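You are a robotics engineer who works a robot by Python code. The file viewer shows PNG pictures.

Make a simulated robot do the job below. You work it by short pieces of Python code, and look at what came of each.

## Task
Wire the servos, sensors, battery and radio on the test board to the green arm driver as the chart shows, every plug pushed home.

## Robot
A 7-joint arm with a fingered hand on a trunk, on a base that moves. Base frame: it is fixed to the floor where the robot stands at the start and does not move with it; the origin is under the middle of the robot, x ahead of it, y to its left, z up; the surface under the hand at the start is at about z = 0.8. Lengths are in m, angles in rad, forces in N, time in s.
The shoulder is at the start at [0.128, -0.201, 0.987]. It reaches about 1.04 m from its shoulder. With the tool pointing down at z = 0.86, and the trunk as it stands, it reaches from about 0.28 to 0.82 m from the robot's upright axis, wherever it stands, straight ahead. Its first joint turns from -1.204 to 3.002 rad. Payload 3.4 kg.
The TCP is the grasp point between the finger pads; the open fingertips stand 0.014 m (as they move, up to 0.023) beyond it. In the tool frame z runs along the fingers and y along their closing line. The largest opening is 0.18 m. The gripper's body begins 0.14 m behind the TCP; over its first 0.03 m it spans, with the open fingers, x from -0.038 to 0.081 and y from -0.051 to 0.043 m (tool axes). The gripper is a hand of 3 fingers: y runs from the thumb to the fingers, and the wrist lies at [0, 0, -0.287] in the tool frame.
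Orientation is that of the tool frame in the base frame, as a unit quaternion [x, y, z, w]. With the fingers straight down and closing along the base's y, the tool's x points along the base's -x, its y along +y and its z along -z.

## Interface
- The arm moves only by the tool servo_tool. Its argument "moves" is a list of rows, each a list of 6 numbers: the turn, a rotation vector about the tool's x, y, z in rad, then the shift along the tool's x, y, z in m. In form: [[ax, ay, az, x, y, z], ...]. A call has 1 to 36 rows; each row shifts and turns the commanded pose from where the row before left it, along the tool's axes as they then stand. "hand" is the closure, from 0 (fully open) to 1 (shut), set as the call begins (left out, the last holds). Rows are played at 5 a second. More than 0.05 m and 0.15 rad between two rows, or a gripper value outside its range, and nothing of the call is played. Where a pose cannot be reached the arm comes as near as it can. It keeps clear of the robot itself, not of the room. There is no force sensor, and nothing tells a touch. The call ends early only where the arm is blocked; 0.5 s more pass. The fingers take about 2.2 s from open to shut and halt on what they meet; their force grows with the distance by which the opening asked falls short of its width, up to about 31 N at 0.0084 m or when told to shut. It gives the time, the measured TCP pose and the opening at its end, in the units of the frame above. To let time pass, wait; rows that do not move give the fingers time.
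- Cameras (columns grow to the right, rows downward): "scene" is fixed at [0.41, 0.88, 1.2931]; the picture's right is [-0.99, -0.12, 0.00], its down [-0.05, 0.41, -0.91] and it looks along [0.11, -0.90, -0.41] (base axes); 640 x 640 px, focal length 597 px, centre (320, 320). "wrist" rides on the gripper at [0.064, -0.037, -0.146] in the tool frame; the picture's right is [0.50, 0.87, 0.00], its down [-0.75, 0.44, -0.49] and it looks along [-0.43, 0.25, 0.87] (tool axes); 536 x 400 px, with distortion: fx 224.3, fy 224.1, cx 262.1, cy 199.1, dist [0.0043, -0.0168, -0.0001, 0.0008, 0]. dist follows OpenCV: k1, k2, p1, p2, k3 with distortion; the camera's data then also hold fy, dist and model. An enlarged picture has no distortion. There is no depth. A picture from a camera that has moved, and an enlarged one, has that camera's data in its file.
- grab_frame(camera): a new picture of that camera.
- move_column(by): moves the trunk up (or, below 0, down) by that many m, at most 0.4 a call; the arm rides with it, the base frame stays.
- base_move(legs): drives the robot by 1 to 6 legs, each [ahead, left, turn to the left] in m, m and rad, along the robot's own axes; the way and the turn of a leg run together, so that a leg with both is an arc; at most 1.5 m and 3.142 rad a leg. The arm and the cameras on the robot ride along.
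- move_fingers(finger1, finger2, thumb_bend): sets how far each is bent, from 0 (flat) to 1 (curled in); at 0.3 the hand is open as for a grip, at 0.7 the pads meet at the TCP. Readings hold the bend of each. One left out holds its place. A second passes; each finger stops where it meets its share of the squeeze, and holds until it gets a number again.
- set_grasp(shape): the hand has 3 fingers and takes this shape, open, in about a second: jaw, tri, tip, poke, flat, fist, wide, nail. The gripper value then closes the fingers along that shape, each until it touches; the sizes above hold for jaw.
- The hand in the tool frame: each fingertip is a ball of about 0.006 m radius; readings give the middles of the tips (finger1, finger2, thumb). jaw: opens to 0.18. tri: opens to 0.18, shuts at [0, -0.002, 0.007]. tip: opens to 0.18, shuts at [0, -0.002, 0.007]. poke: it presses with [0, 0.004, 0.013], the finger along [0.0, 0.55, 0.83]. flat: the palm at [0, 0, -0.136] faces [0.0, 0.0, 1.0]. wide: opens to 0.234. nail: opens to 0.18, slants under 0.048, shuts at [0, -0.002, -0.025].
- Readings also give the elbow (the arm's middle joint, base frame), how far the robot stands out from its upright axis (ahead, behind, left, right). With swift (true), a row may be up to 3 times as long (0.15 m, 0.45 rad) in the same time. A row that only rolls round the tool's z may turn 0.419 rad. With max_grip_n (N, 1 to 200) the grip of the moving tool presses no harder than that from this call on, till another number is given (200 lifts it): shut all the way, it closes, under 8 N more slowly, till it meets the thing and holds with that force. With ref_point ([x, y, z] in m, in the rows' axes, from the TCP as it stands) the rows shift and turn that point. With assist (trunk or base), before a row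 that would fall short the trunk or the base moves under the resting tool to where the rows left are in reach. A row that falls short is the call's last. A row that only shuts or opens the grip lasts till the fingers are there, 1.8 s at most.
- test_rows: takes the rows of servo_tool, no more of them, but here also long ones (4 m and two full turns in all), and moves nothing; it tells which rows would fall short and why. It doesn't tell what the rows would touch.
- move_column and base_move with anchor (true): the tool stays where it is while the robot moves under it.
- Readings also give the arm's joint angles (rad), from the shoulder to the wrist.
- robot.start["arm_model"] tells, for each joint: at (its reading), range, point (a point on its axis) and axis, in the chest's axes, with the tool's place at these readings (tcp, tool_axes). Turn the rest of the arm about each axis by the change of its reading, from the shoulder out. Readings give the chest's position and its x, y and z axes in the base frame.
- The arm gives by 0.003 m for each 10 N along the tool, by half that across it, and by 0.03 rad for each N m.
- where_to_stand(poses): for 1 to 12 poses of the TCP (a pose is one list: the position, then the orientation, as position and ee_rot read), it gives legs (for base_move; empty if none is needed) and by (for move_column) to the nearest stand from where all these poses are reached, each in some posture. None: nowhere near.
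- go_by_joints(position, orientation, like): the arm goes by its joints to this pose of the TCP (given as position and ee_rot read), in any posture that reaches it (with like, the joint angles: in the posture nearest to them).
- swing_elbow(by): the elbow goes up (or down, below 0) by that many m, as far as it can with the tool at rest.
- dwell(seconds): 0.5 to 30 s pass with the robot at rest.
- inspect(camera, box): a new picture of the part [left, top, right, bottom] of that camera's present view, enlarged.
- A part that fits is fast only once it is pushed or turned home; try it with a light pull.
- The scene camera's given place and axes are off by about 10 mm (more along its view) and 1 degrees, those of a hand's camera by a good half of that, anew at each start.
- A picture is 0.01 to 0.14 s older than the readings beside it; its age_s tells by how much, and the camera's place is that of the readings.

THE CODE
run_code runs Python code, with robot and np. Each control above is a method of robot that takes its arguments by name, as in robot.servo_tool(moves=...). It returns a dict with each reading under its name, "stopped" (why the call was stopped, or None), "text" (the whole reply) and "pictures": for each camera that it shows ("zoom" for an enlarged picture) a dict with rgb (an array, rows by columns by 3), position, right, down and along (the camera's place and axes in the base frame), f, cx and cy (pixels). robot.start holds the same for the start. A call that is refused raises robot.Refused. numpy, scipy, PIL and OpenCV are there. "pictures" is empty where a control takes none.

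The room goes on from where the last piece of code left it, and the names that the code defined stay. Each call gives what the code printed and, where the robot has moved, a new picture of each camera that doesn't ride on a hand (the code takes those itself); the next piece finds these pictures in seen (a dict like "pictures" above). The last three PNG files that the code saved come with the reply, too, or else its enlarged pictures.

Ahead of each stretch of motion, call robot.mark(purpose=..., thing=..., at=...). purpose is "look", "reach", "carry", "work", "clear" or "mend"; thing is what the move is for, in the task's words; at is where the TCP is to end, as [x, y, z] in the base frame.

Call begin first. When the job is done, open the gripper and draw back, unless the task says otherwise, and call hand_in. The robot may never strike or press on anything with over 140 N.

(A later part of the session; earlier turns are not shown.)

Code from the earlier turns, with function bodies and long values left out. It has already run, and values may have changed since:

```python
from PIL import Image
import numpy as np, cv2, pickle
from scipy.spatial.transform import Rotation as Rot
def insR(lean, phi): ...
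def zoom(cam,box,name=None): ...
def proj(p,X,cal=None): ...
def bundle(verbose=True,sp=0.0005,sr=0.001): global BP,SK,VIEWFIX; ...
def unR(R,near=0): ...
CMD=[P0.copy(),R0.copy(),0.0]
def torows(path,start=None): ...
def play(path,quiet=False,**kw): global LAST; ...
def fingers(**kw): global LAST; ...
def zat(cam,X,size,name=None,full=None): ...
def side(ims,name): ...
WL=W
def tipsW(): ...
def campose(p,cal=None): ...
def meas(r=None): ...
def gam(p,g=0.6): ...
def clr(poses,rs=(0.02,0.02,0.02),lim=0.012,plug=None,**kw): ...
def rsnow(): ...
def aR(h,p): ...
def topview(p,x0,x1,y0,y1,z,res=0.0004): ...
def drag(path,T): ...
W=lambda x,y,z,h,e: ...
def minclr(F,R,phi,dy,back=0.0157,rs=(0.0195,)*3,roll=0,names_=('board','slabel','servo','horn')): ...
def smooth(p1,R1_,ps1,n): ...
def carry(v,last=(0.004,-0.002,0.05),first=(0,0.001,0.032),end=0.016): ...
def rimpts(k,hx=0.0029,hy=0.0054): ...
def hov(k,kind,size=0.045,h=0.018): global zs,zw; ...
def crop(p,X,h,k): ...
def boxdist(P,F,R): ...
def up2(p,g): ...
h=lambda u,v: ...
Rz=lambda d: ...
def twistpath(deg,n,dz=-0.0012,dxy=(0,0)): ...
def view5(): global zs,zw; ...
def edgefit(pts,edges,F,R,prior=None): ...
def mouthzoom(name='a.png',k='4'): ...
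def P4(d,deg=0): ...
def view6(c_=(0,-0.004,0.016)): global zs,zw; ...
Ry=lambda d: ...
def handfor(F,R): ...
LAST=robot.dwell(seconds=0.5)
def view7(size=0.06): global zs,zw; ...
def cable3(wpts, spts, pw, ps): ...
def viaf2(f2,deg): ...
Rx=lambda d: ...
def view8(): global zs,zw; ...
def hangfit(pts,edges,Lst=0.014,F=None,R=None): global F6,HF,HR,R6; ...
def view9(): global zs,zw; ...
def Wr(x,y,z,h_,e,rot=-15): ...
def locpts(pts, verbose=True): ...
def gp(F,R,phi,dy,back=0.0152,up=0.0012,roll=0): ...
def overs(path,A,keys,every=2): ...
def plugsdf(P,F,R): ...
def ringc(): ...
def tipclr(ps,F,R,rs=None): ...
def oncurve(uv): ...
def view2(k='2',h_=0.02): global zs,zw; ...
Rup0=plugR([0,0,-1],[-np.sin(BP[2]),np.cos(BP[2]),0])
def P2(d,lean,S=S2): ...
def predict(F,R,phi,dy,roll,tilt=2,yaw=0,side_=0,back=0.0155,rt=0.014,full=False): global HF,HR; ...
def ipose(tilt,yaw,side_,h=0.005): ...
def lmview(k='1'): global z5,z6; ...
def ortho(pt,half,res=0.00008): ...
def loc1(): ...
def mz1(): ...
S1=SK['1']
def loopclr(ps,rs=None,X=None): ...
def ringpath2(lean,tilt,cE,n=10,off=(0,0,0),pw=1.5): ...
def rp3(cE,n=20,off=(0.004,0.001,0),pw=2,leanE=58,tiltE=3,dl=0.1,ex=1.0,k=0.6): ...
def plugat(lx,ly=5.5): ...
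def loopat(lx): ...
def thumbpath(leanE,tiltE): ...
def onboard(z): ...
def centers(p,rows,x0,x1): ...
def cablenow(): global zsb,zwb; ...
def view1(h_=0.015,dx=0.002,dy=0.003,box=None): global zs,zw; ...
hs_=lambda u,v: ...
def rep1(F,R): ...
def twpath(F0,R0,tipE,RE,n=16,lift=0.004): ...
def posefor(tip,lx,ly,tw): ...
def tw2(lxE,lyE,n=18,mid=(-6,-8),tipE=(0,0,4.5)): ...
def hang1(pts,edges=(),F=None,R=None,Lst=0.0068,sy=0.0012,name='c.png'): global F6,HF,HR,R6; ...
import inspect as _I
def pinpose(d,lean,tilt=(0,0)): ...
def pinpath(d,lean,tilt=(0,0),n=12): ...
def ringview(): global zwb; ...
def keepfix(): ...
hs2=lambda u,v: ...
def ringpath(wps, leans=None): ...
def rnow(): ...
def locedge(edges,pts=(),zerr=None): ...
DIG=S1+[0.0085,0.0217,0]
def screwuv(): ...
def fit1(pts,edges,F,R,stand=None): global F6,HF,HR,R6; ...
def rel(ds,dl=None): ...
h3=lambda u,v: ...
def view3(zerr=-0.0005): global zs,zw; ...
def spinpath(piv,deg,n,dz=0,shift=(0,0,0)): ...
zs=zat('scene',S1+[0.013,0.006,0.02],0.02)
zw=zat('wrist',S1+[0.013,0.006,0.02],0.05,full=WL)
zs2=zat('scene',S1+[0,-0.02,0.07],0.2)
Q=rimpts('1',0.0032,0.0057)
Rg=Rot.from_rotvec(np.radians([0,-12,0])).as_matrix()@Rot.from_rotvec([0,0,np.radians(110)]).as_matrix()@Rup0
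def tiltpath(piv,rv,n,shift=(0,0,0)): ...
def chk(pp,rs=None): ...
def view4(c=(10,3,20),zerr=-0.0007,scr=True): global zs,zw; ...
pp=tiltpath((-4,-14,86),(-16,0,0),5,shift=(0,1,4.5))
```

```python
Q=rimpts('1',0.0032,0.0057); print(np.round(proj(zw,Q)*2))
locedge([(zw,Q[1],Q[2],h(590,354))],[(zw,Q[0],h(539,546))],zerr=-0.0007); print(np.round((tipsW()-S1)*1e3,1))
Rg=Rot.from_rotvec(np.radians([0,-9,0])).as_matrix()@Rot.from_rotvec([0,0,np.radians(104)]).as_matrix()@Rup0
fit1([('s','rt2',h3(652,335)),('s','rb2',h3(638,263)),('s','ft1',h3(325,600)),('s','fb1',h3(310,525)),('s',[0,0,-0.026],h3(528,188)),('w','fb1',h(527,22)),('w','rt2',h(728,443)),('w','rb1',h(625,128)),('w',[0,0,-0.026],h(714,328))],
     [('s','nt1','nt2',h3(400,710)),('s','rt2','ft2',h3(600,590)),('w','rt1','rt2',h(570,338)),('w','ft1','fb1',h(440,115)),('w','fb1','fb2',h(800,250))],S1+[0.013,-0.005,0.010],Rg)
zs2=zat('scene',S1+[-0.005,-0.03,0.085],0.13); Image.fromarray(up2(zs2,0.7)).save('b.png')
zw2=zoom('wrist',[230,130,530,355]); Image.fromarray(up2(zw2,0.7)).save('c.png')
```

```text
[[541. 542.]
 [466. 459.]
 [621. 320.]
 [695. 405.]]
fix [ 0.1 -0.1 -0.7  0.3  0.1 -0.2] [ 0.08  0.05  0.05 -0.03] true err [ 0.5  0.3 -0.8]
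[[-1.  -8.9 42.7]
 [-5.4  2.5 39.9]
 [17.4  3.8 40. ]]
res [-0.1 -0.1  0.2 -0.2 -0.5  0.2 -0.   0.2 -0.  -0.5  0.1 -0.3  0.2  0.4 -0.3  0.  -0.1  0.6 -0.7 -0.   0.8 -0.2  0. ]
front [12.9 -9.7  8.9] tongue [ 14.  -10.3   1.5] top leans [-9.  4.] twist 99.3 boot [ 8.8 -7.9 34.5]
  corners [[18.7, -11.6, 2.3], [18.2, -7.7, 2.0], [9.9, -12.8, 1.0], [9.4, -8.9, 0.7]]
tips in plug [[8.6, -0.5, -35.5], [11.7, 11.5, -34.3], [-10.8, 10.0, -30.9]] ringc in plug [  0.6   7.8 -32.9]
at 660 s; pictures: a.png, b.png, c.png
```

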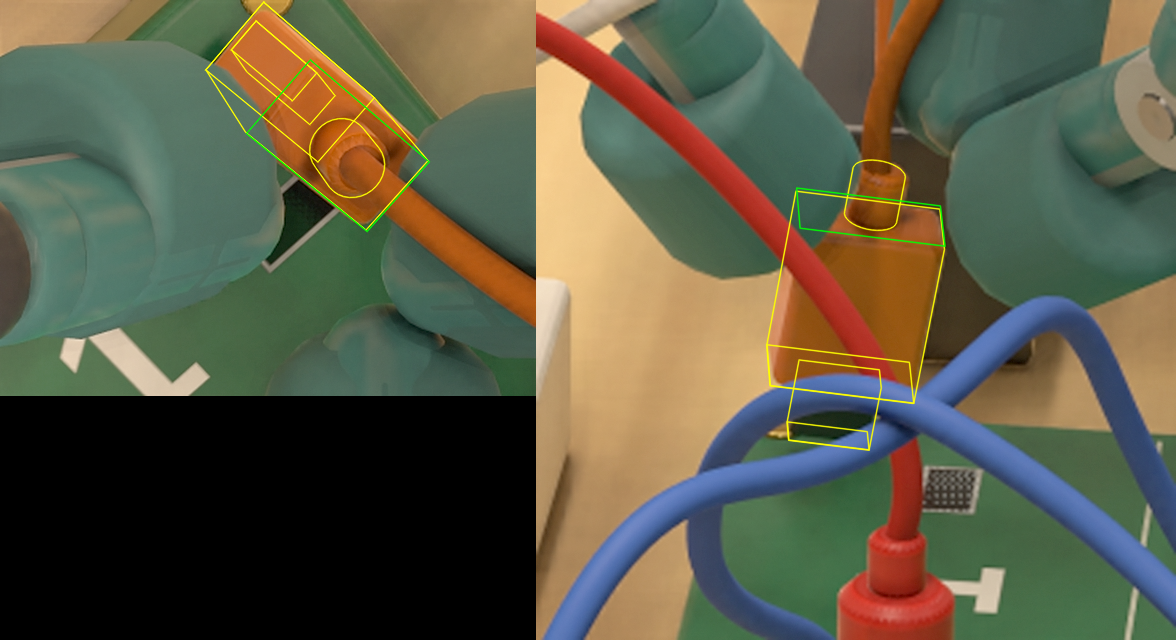

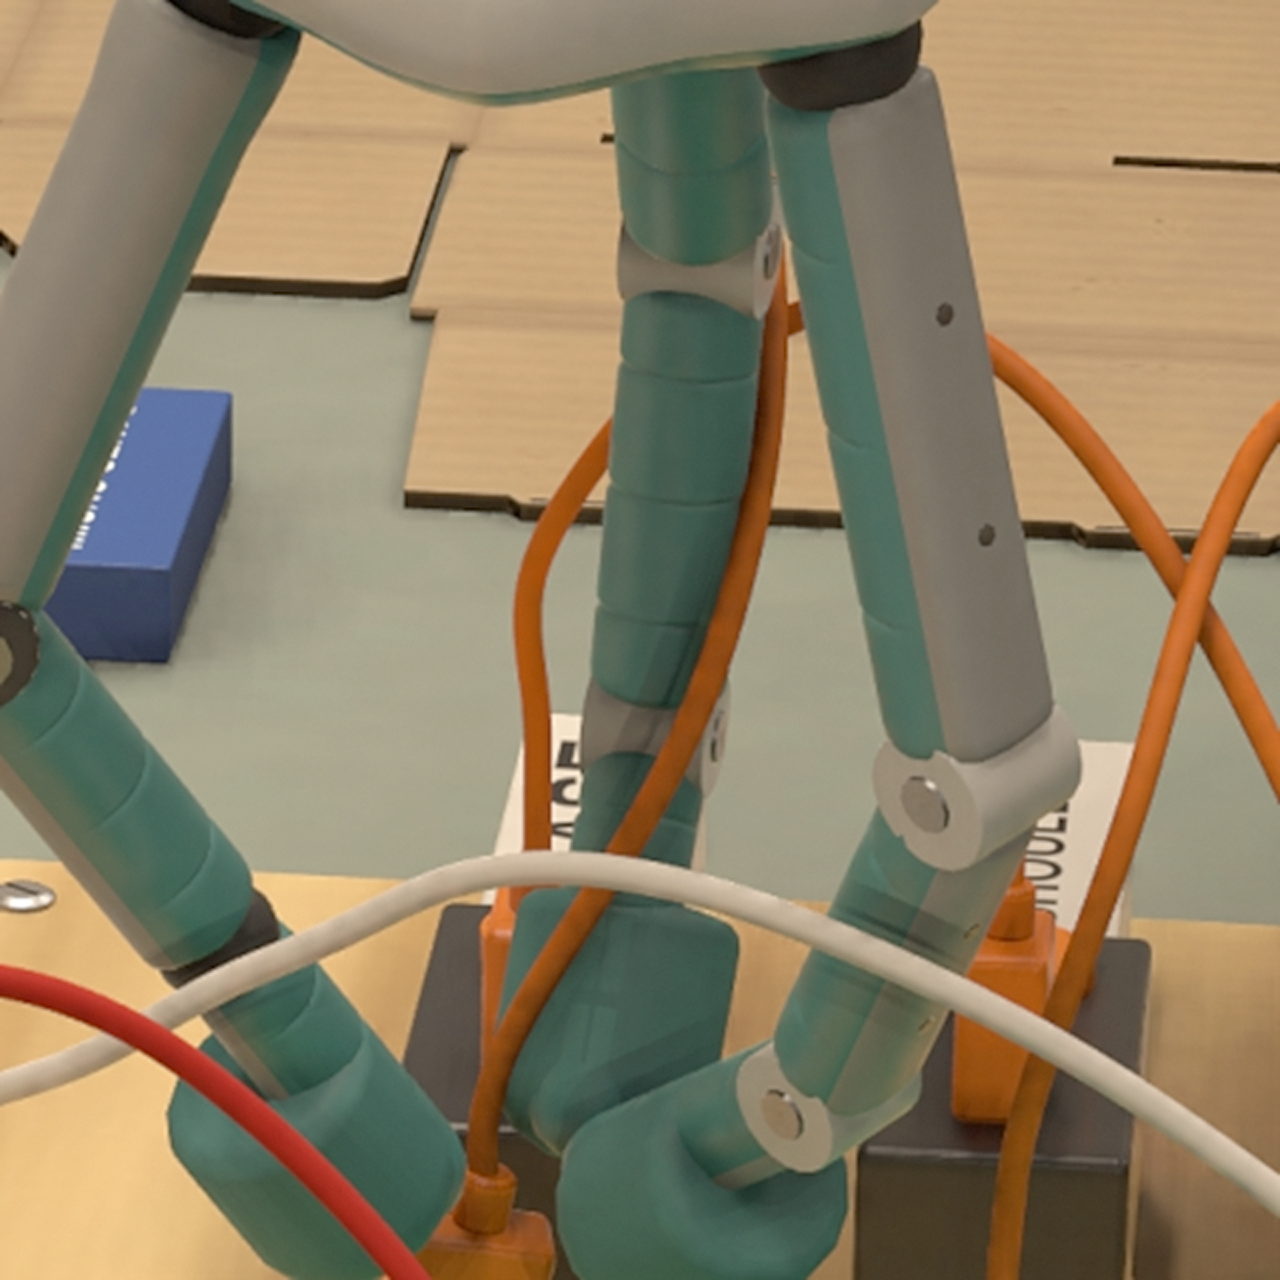

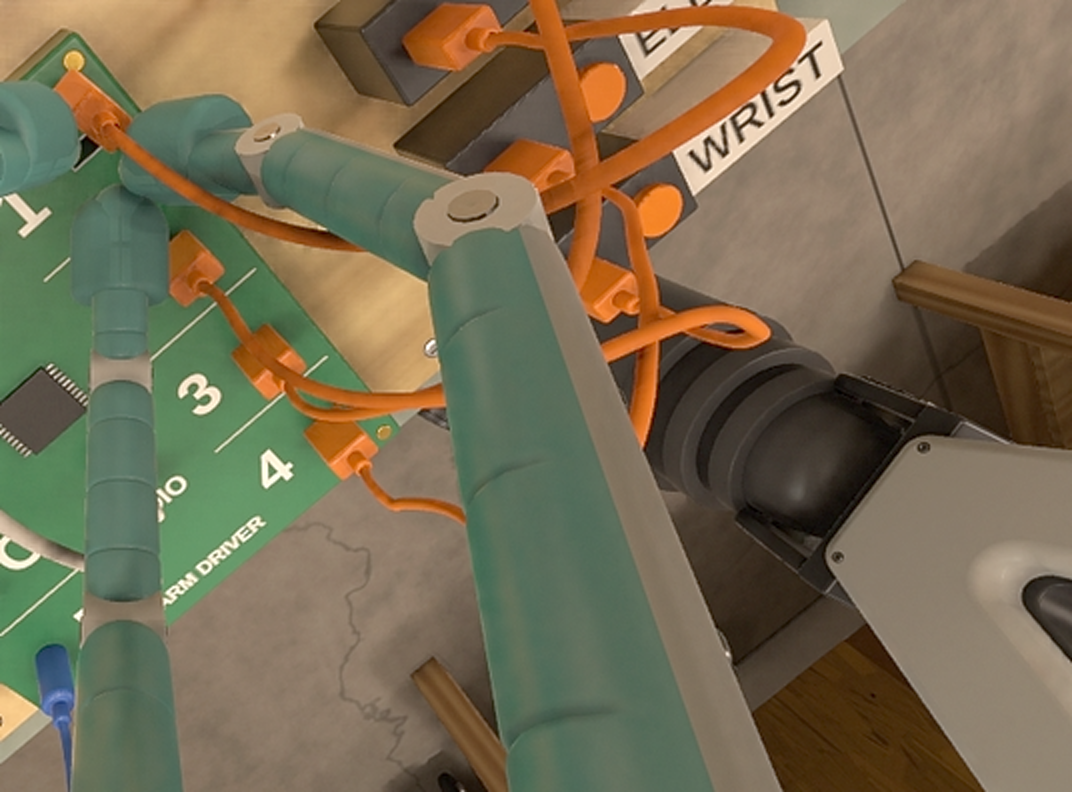

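```python
def f1path(wps):
    # wps: (true f1 tip rel S1 in mm, lean, tilt x, tilt y)
    P,Rt=meas(); f=np.array(LAST['fingertips'][0]); now=P+Rt@f; c0=CMD[0]+CMD[1]@f; out=[]; ps=CMD[2]
    for d,lean,tx,ty in wps:
        R=Rot.from_rotvec(np.radians([-ty,tx,0])).as_matrix()@insR(lean,0); ps=unR(R,ps)[1]
        out.append((c0+(S1+np.array(d)*1e-3-now)-R@f,R,ps))
    return out
ERR=meas()[0]-CMD[0]
pp=f1path([((-1.5,-6,43.5),19.5,-0.5,15.5),((-2.5,-1,44),18,-2,14.5),((-3.5,3,43),17,-3.5,13.5),((-4,4,40),16,-5,13),((-5.5,3.6,37),15,-6,12.5),((-8,2.8,34.5),14.5,-7,12),((-10,2,31),14,-8,11.5)])
chk(pp,rs=(0.0073,0.0073,0.033))
robot.mark(purpose='mend',thing='body of the orange plug at socket 1',at=pp[-1][0].tolist())
fingers(thumb_bend=0.595); play(pp); view4((6,3,20),scr=False)
```

```text
0.043 every row is in reach {'lead white': (-5.9, 'f1.1', 0), 'lead o1': (1.4, 'f0.2', 6)}
t 661.6 stop None p [ 0.464  -0.0663  0.8817] err mm [ 0.4  0.6 -1.4] (read [ 1.7  1.  -0.9] ) mrad [-2.2 -1.4 -2.1] q [ 2.49  0.14 -2.07  1.22 -0.99  1.71  0.93]
   bend [0.7, 0.7, 0.59] tips [[6.2, 3.5, 7.4], [-6.3, 3.6, 6.9], [-0.8, -30.6, 7.6]]
t 663.4 stop None p [ 0.4563 -0.0559  0.872 ] err mm [ 1.9  0.8 -0.3] (read [ 1.5  0.7 -0.9] ) mrad [ 2.5 -5.5  0.5] q [ 2.55  0.17 -2.07  1.4  -1.07  1.55  1.16]
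   bend [0.7, 0.7, 0.59] tips [[5.6, 4.0, 7.0], [-6.3, 3.6, 6.9], [-0.8, -30.6, 7.6]]
tips [[-9.3, 3.0, 31.7], [-11.6, 14.4, 29.1], [22.7, 17.6, 32.8]]
at 663 s; pictures: scene, a.png, b.png, c.png
```

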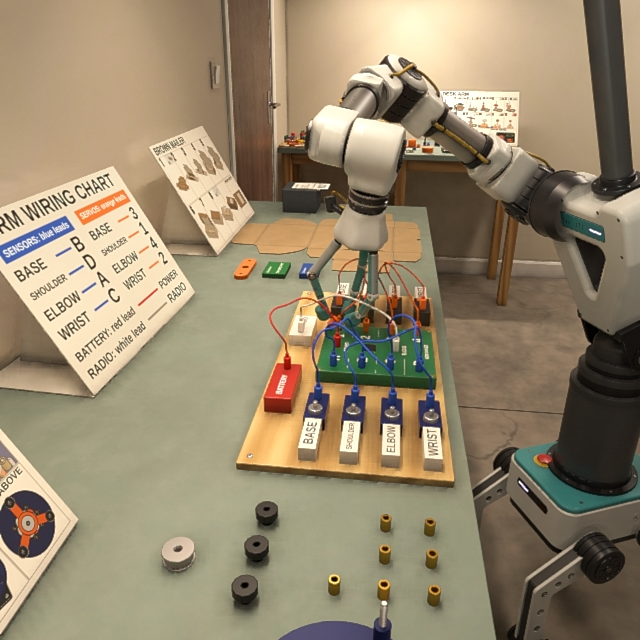

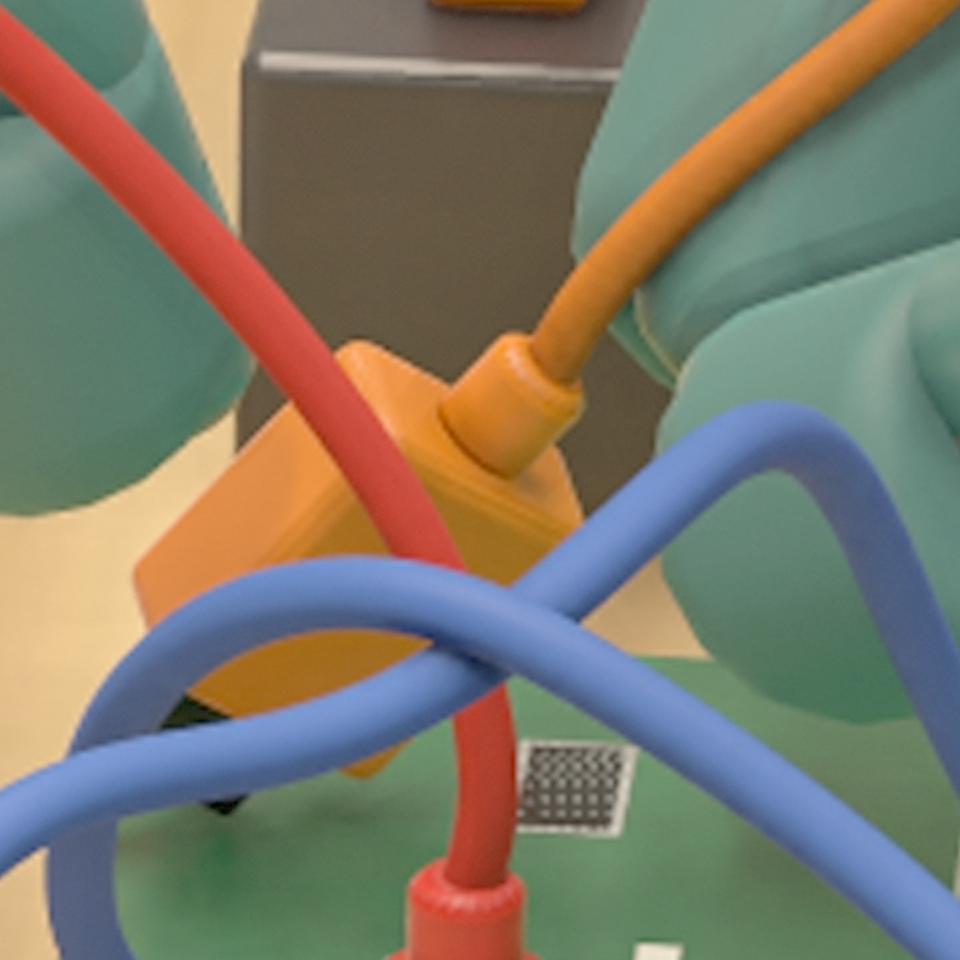

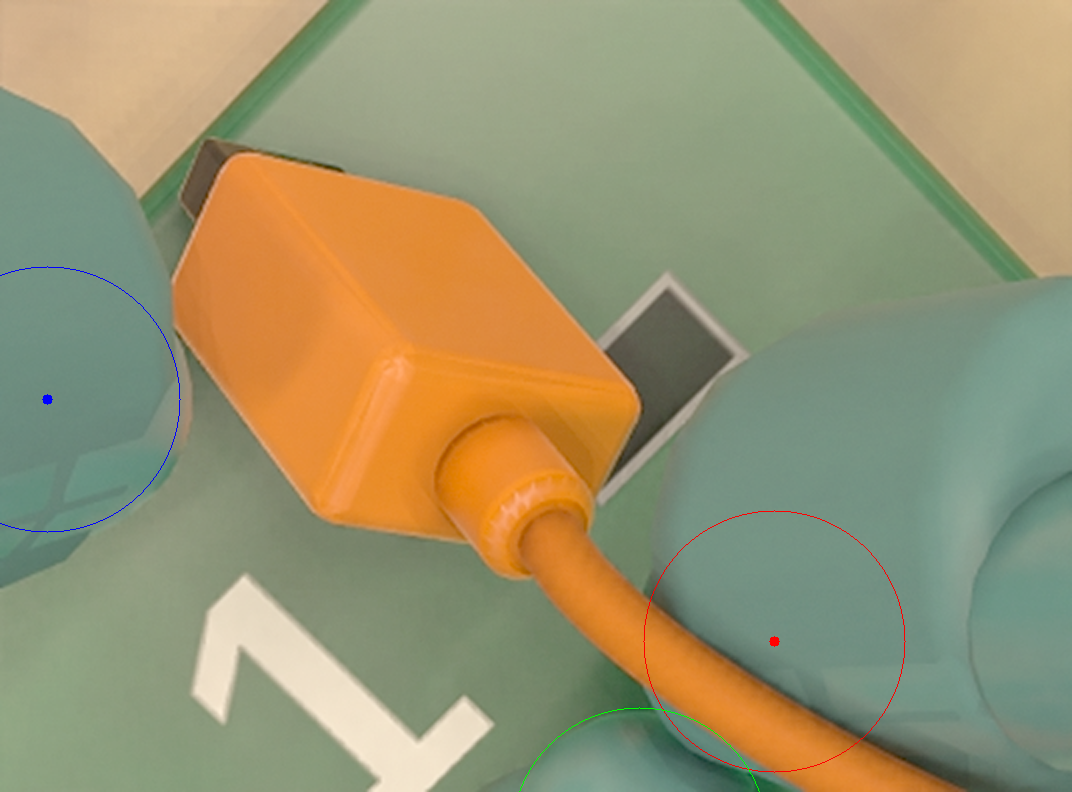

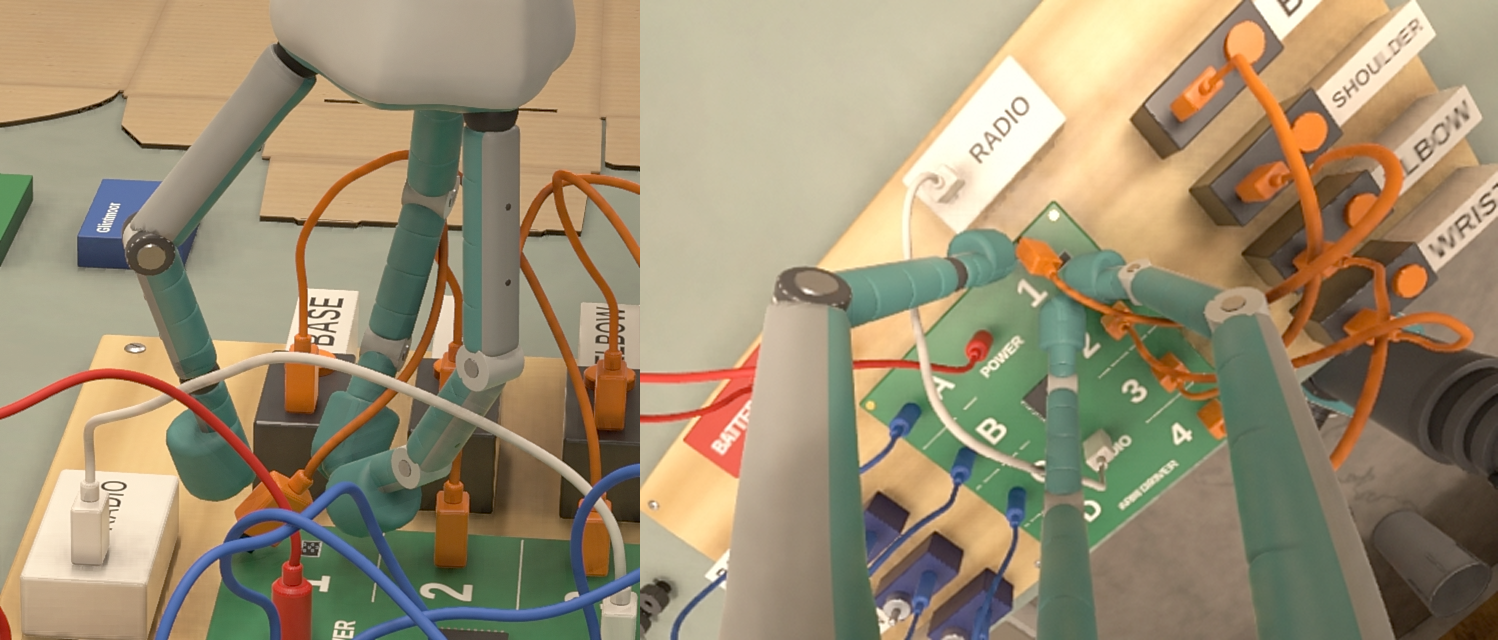

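```python
Q=rimpts('1',0.0032,0.0057); print(np.round(proj(zw,Q)*2))
locedge([],[(zw,Q[2],h(667,270)),(zw,Q[3],h(750,355)),(zw,Q[0],h(601,505)),(zw,DIG,h(247,574))]); print(np.round((tipsW()-S1)*1e3,1))
Rg=Rot.from_rotvec(np.radians([-5,-40,0])).as_matrix()@Rot.from_rotvec([0,0,np.radians(120)]).as_matrix()@Rup0
fit1([('s','rb1',h3(356,343)),('s','fb1',h3(137,578)),('s','ft2',h3(362,774)),('s','nt2',h3(228,811)),('s',[0,0,-0.026],h3(550,372)),('w','fb1',h(238,157)),('w','fb2',h(470,205)),('w','rb2',h(637,400)),('w','rb1',h(397,358)),('w','rt1',h(322,515)),('w','ft1',h(172,305)),('w',[0,0,-0.026],h(550,535)),('w','nb1',h(208,142))],
     [('s','rt1','rt2',h3(540,512))],S1+[0.014,0.003,0.008],Rg)
zs2=zat('scene',S1+[-0.015,-0.02,0.065],0.13); Image.fromarray(up2(zs2,0.7)).save('b.png')
zw2=zoom('wrist',[200,120,500,345]); Image.fromarray(up2(zw2,0.7)).save('c.png')
```

```text
[[612. 499.]
 [530. 416.]
 [678. 266.]
 [760. 350.]]
fix [ 0.5 -0.4  0.8  0.4  0.6  0.9] [-0.02  0.08 -0.03  0.05  0.    0.    0.06 -0.15] true err [ 1.6  0.2 -1.1]
[[ -9.6   2.4  30.8]
 [-11.9  13.8  28.3]
 [ 22.4  17.   32. ]]
res [-0.1 -0.2 -0.4 -0.   0.6  0.2 -0.2  0.9  0.1 -0.6 -0.5  0.   0.5  0.   0.8  0.3 -0.2  0.4  0.2  0.  -0.1 -0.2  0.  -0.  -0.2 -0.7 -0. ]
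front [17.4  5.4  8. ] tongue [22.1  5.2  2.2] top leans [-38.5   1.7] twist 121.9 boot [ 1.2  6.2 28.4]
  corners [[25.9, 5.3, 5.2], [24.7, 8.9, 4.1], [19.5, 1.5, 0.2], [18.2, 5.1, -0.9]]
tips in plug [[7.9, -0.7, -34.5], [6.2, 11.0, -34.3], [-21.8, 2.1, -15.9]] ringc in plug [ -6.9   2.9 -25.5]
at 663 s; pictures: a.png, b.png, c.png
```

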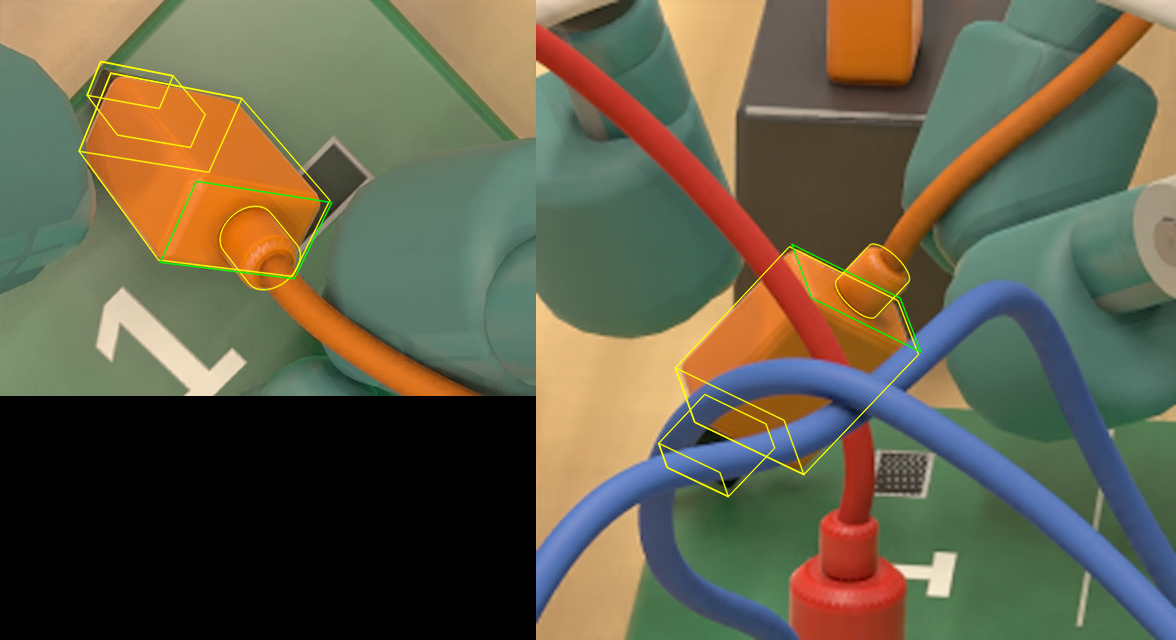

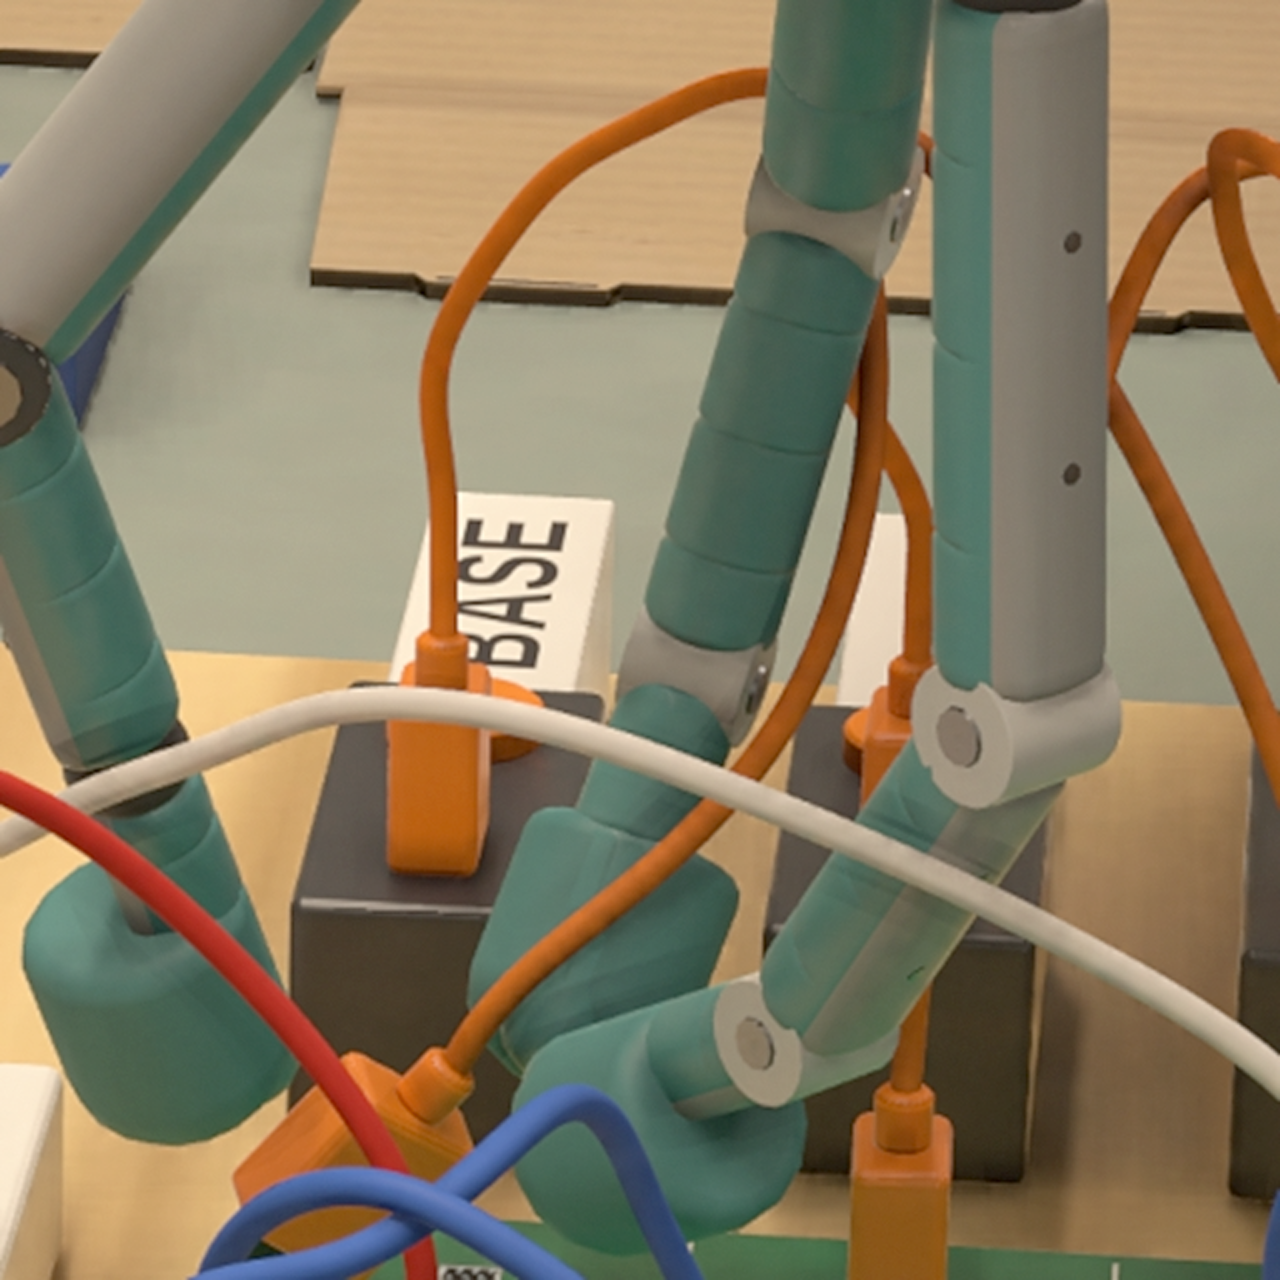

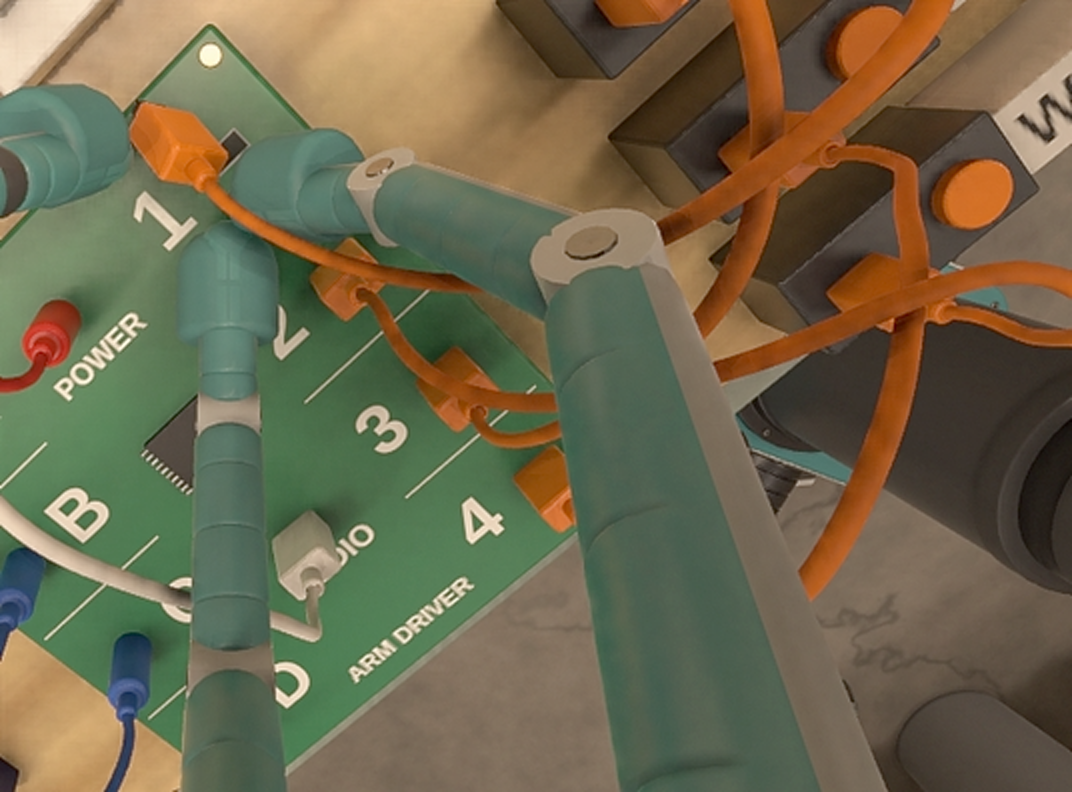

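```python
wp=[((-9.3,2.2,34),14.5,-7,10.5),((-9,1.8,39),16,-5,8.5),((-8.7,1.2,42.5),21,-3,6)]+[((-8.5+4.5*t,0.5-4.5*t,43.0-2.5*max(0,(t-0.6)/0.4)),28+57*t,-1.5*(1-t),4*(1-t)) for t in np.linspace(0,1,9)]
pp=f1path(wp); chk(pp,rs=(0.0073,0.0073,0.02))
robot.mark(purpose='mend',thing='orange plug upright beside socket 1',at=pp[-1][0].tolist())
play(pp[:3],quiet=True); fingers(thumb_bend=0.645); view4((8,3,20),scr=False)
```

```text
0.13 every row is in reach {'lead white': (-6.5, 'f1.1', 0), 'lead o1': (-4.6, 'f1.1', 11), 'lead o4': (0.8, 'f1.1', 10), 'lead o3': (3.6, 'f1.1', 11)}
t 665.8 stop None p [ 0.4567 -0.0569  0.8834] err mm [ 1.7  1.2 -1. ] (read [ 0.8  0.8 -1.1] ) mrad [-0.5 -3.3  1.7] q [ 2.54  0.26 -2.03  1.4  -1.02  1.53  0.99]
   bend [0.7, 0.7, 0.64] tips [[5.6, 4.0, 7.0], [-6.3, 3.6, 6.9], [-0.1, -20.2, 8.3]]
tips [[-8.6, 2.2, 42.6], [-12.5, 13.4, 41.3], [12.0, 16.1, 41.0]]
at 666 s; pictures: scene, a.png, b.png, c.png
```

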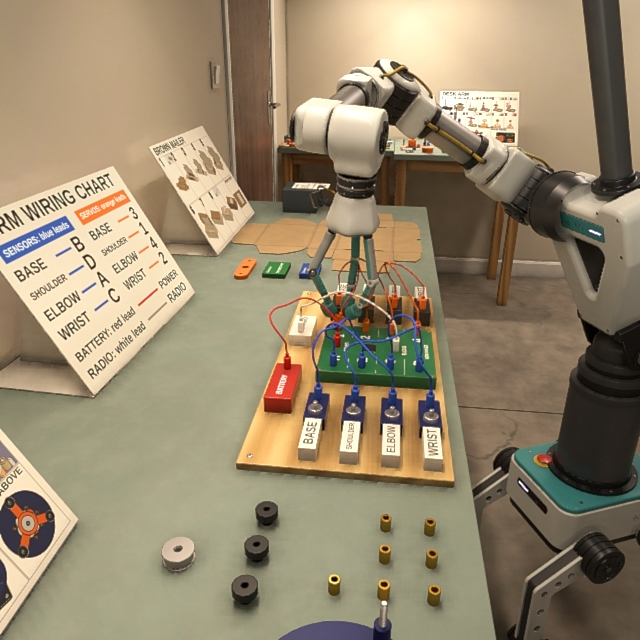

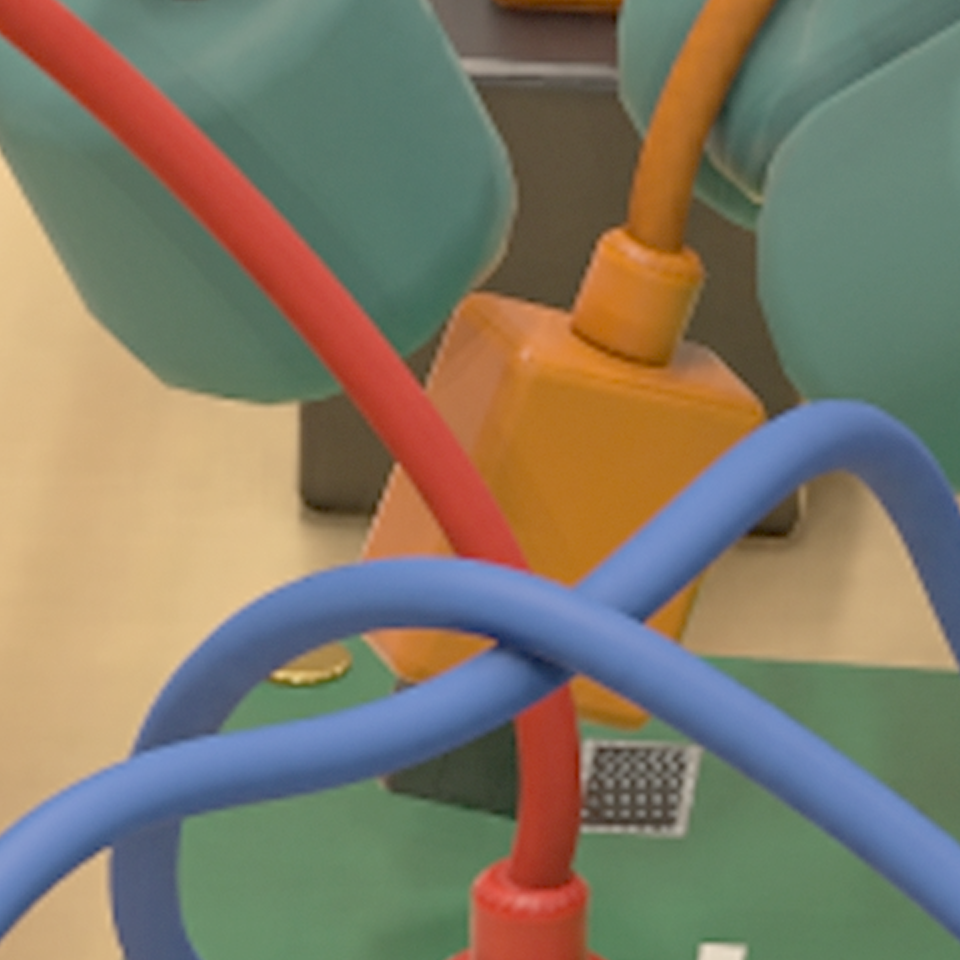

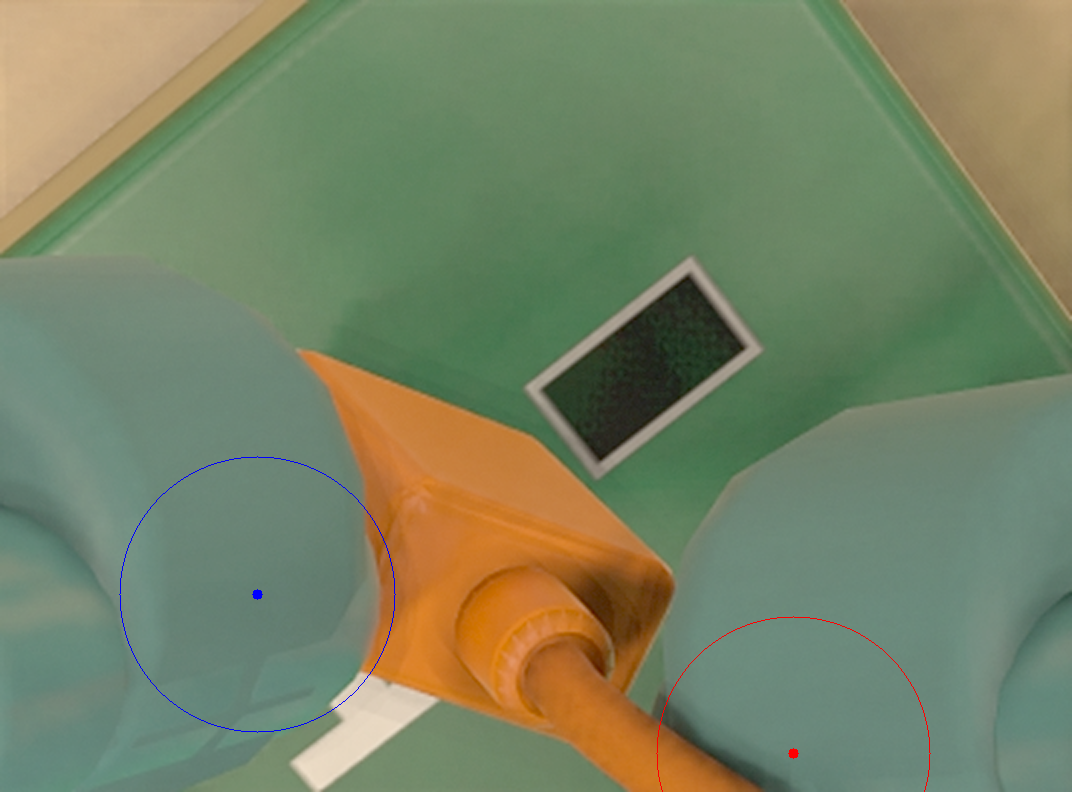

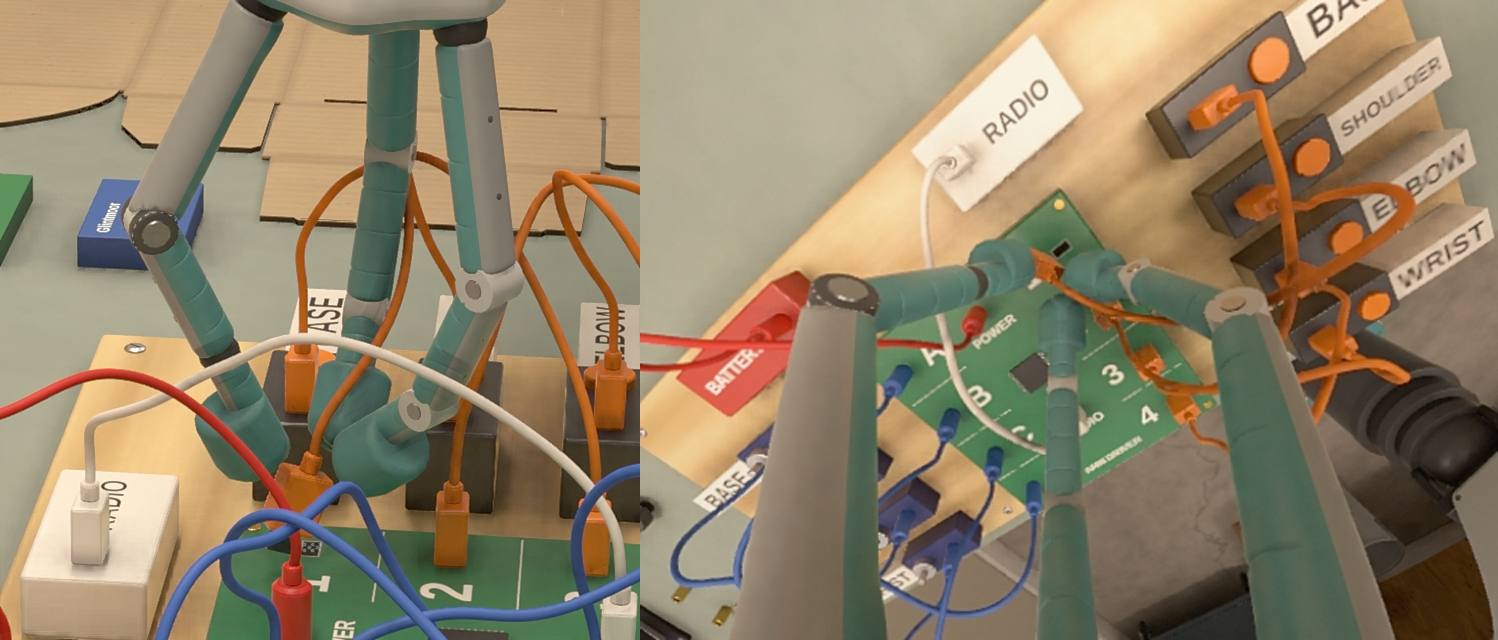

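```python
Q=rimpts('1',0.0032,0.0057)
locedge([],[(zw,Q[2],h(691,255)),(zw,Q[3],h(764,349)),(zw,Q[0],h(598,479)),(zw,Q[1],h(524,387)),screwuv()]); print(np.round((tipsW()-S1)*1e3,1))
Rg=Rot.from_rotvec(np.radians([-3,-18,0])).as_matrix()@Rot.from_rotvec([0,0,np.radians(118)]).as_matrix()@Rup0
fit1([('s','rb1',h3(475,298)),('s','rt1',h3(525,355)),('s','rt2',h3(760,412)),('s','ft2',h3(640,722)),('s','ft1',h3(402,676)),('s','nt1',h3(392,789)),('s',[0,0,-0.026],h3(654,245)),('w','fb2',h(533,440)),('w','rb2',h(670,575)),('w','rb1',h(420,490)),('w',[0,0,-0.026],h(560,675))],
     [('s','nt1','nt2',h3(510,816)),('w','rt1','rt2',h(450,702)),('w','fb1','fb2',h(310,352))],S1+[0.006,0.008,0.011],Rg)
```

```text
screw px [257. 197.] [266. 201.] [6.1 6.3]
fix [ 0.5 -0.   0.7 -0.1  0.5  0.5] [ 0.04  0.02 -0.05 -0.01 -0.05 -0.08  0.04 -0.02  0.03  0.08] true err [ 1.1  0.9 -1.6]
[[ -9.2   1.9  42. ]
 [-13.1  13.1  40.7]
 [ 11.4  15.8  40.4]]
res [-0.5 -0.4 -0.1 -0.2  0.4 -0.3  0.1  0.2 -0.2 -0.  -0.5  0.8  0.2 -0.2  0.5 -0.2  0.7  0.5 -0.7  0.3 -0.   0.1 -0.7  0.7 -0.2]
front [ 7.3 12.3 12.3] tongue [ 9.7 13.4  5.3] top leans [-18.8  -8.4] twist 117.9 boot [-1.1  8.5 36.6]
  corners [[14.4, 13.5, 6.9], [12.6, 17.1, 6.8], [6.8, 9.7, 3.7], [5.1, 13.3, 3.7]]
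tips in plug [[7.7, -2.4, -34.6], [6.7, 9.4, -33.0], [-14.8, 0.9, -24.4]] ringc in plug [ -3.1   2.  -29.6]
at 666 s; pictures: a.png
```

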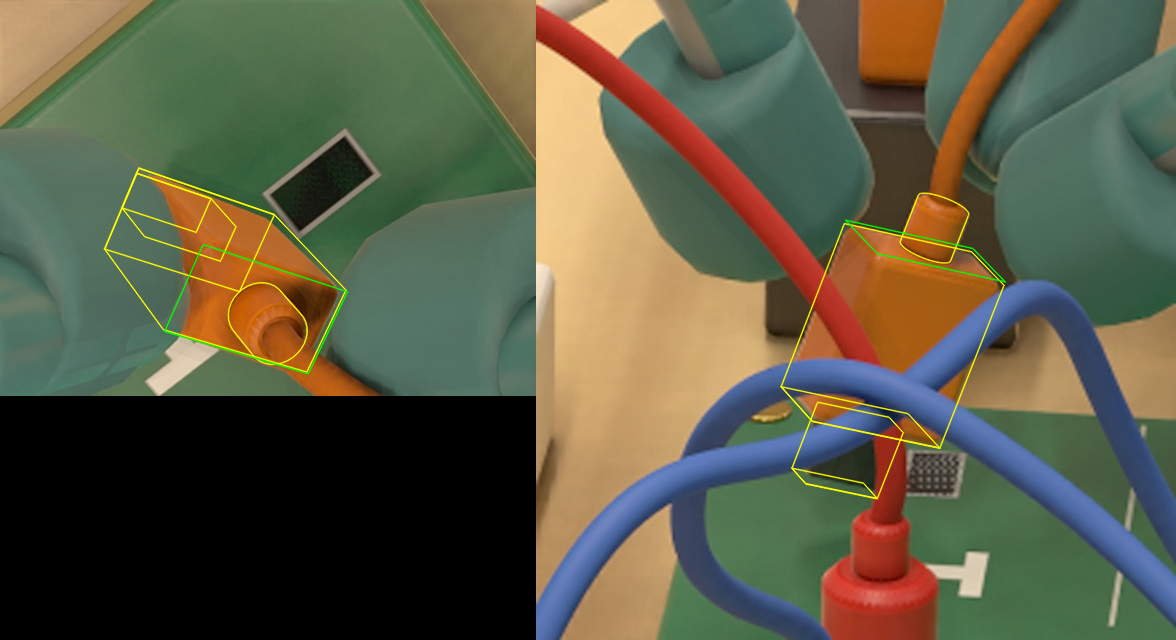

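```python
ss=lambda t:t-0.5*np.sin(2*np.pi*t)/(2*np.pi)
wp=[((-9.2+10.5*ss(t),1.9-8.4*ss(t),42.0-4.0*max(0,(t-0.5)/0.5)),21+69*ss(t),-3*(1-t),6*(1-t)) for t in np.arange(1,14)/13]
pp=f1path(wp); chk(pp,rs=(0.0073,0.0073,0.02))
robot.mark(purpose='mend',thing='orange plug upright beside socket 1',at=pp[-1][0].tolist())
play(pp); view4((8,3,20),scr=False)
```

```text
0.139 every row is in reach {'lead white': (-4.0, 'f2.1', 0), 'lead o1': (-5.8, 'f1.1', 12), 'lead o4': (3.1, 'f1.1', 8), 'lead o3': (6.0, 'f1.1', 10)}
t 668.9 stop None p [ 0.4593 -0.0703  0.8791] err mm [ 0.8 -0.4 -1.9] (read [ 1.9  0.4 -0.7] ) mrad [-2.4 -5.4 -2.2] q [ 2.42  0.4  -1.85  1.47 -1.12  1.55 -0.18]
   bend [0.7, 0.7, 0.64] tips [[5.6, 3.2, 6.6], [-6.3, 3.6, 6.9], [-0.1, -20.2, 8.3]]
tips [[1.0, -7.0, 38.2], [-10.9, -7.4, 37.8], [-4.7, 16.4, 36.4]]
at 669 s; pictures: scene, a.png, b.png, c.png
```

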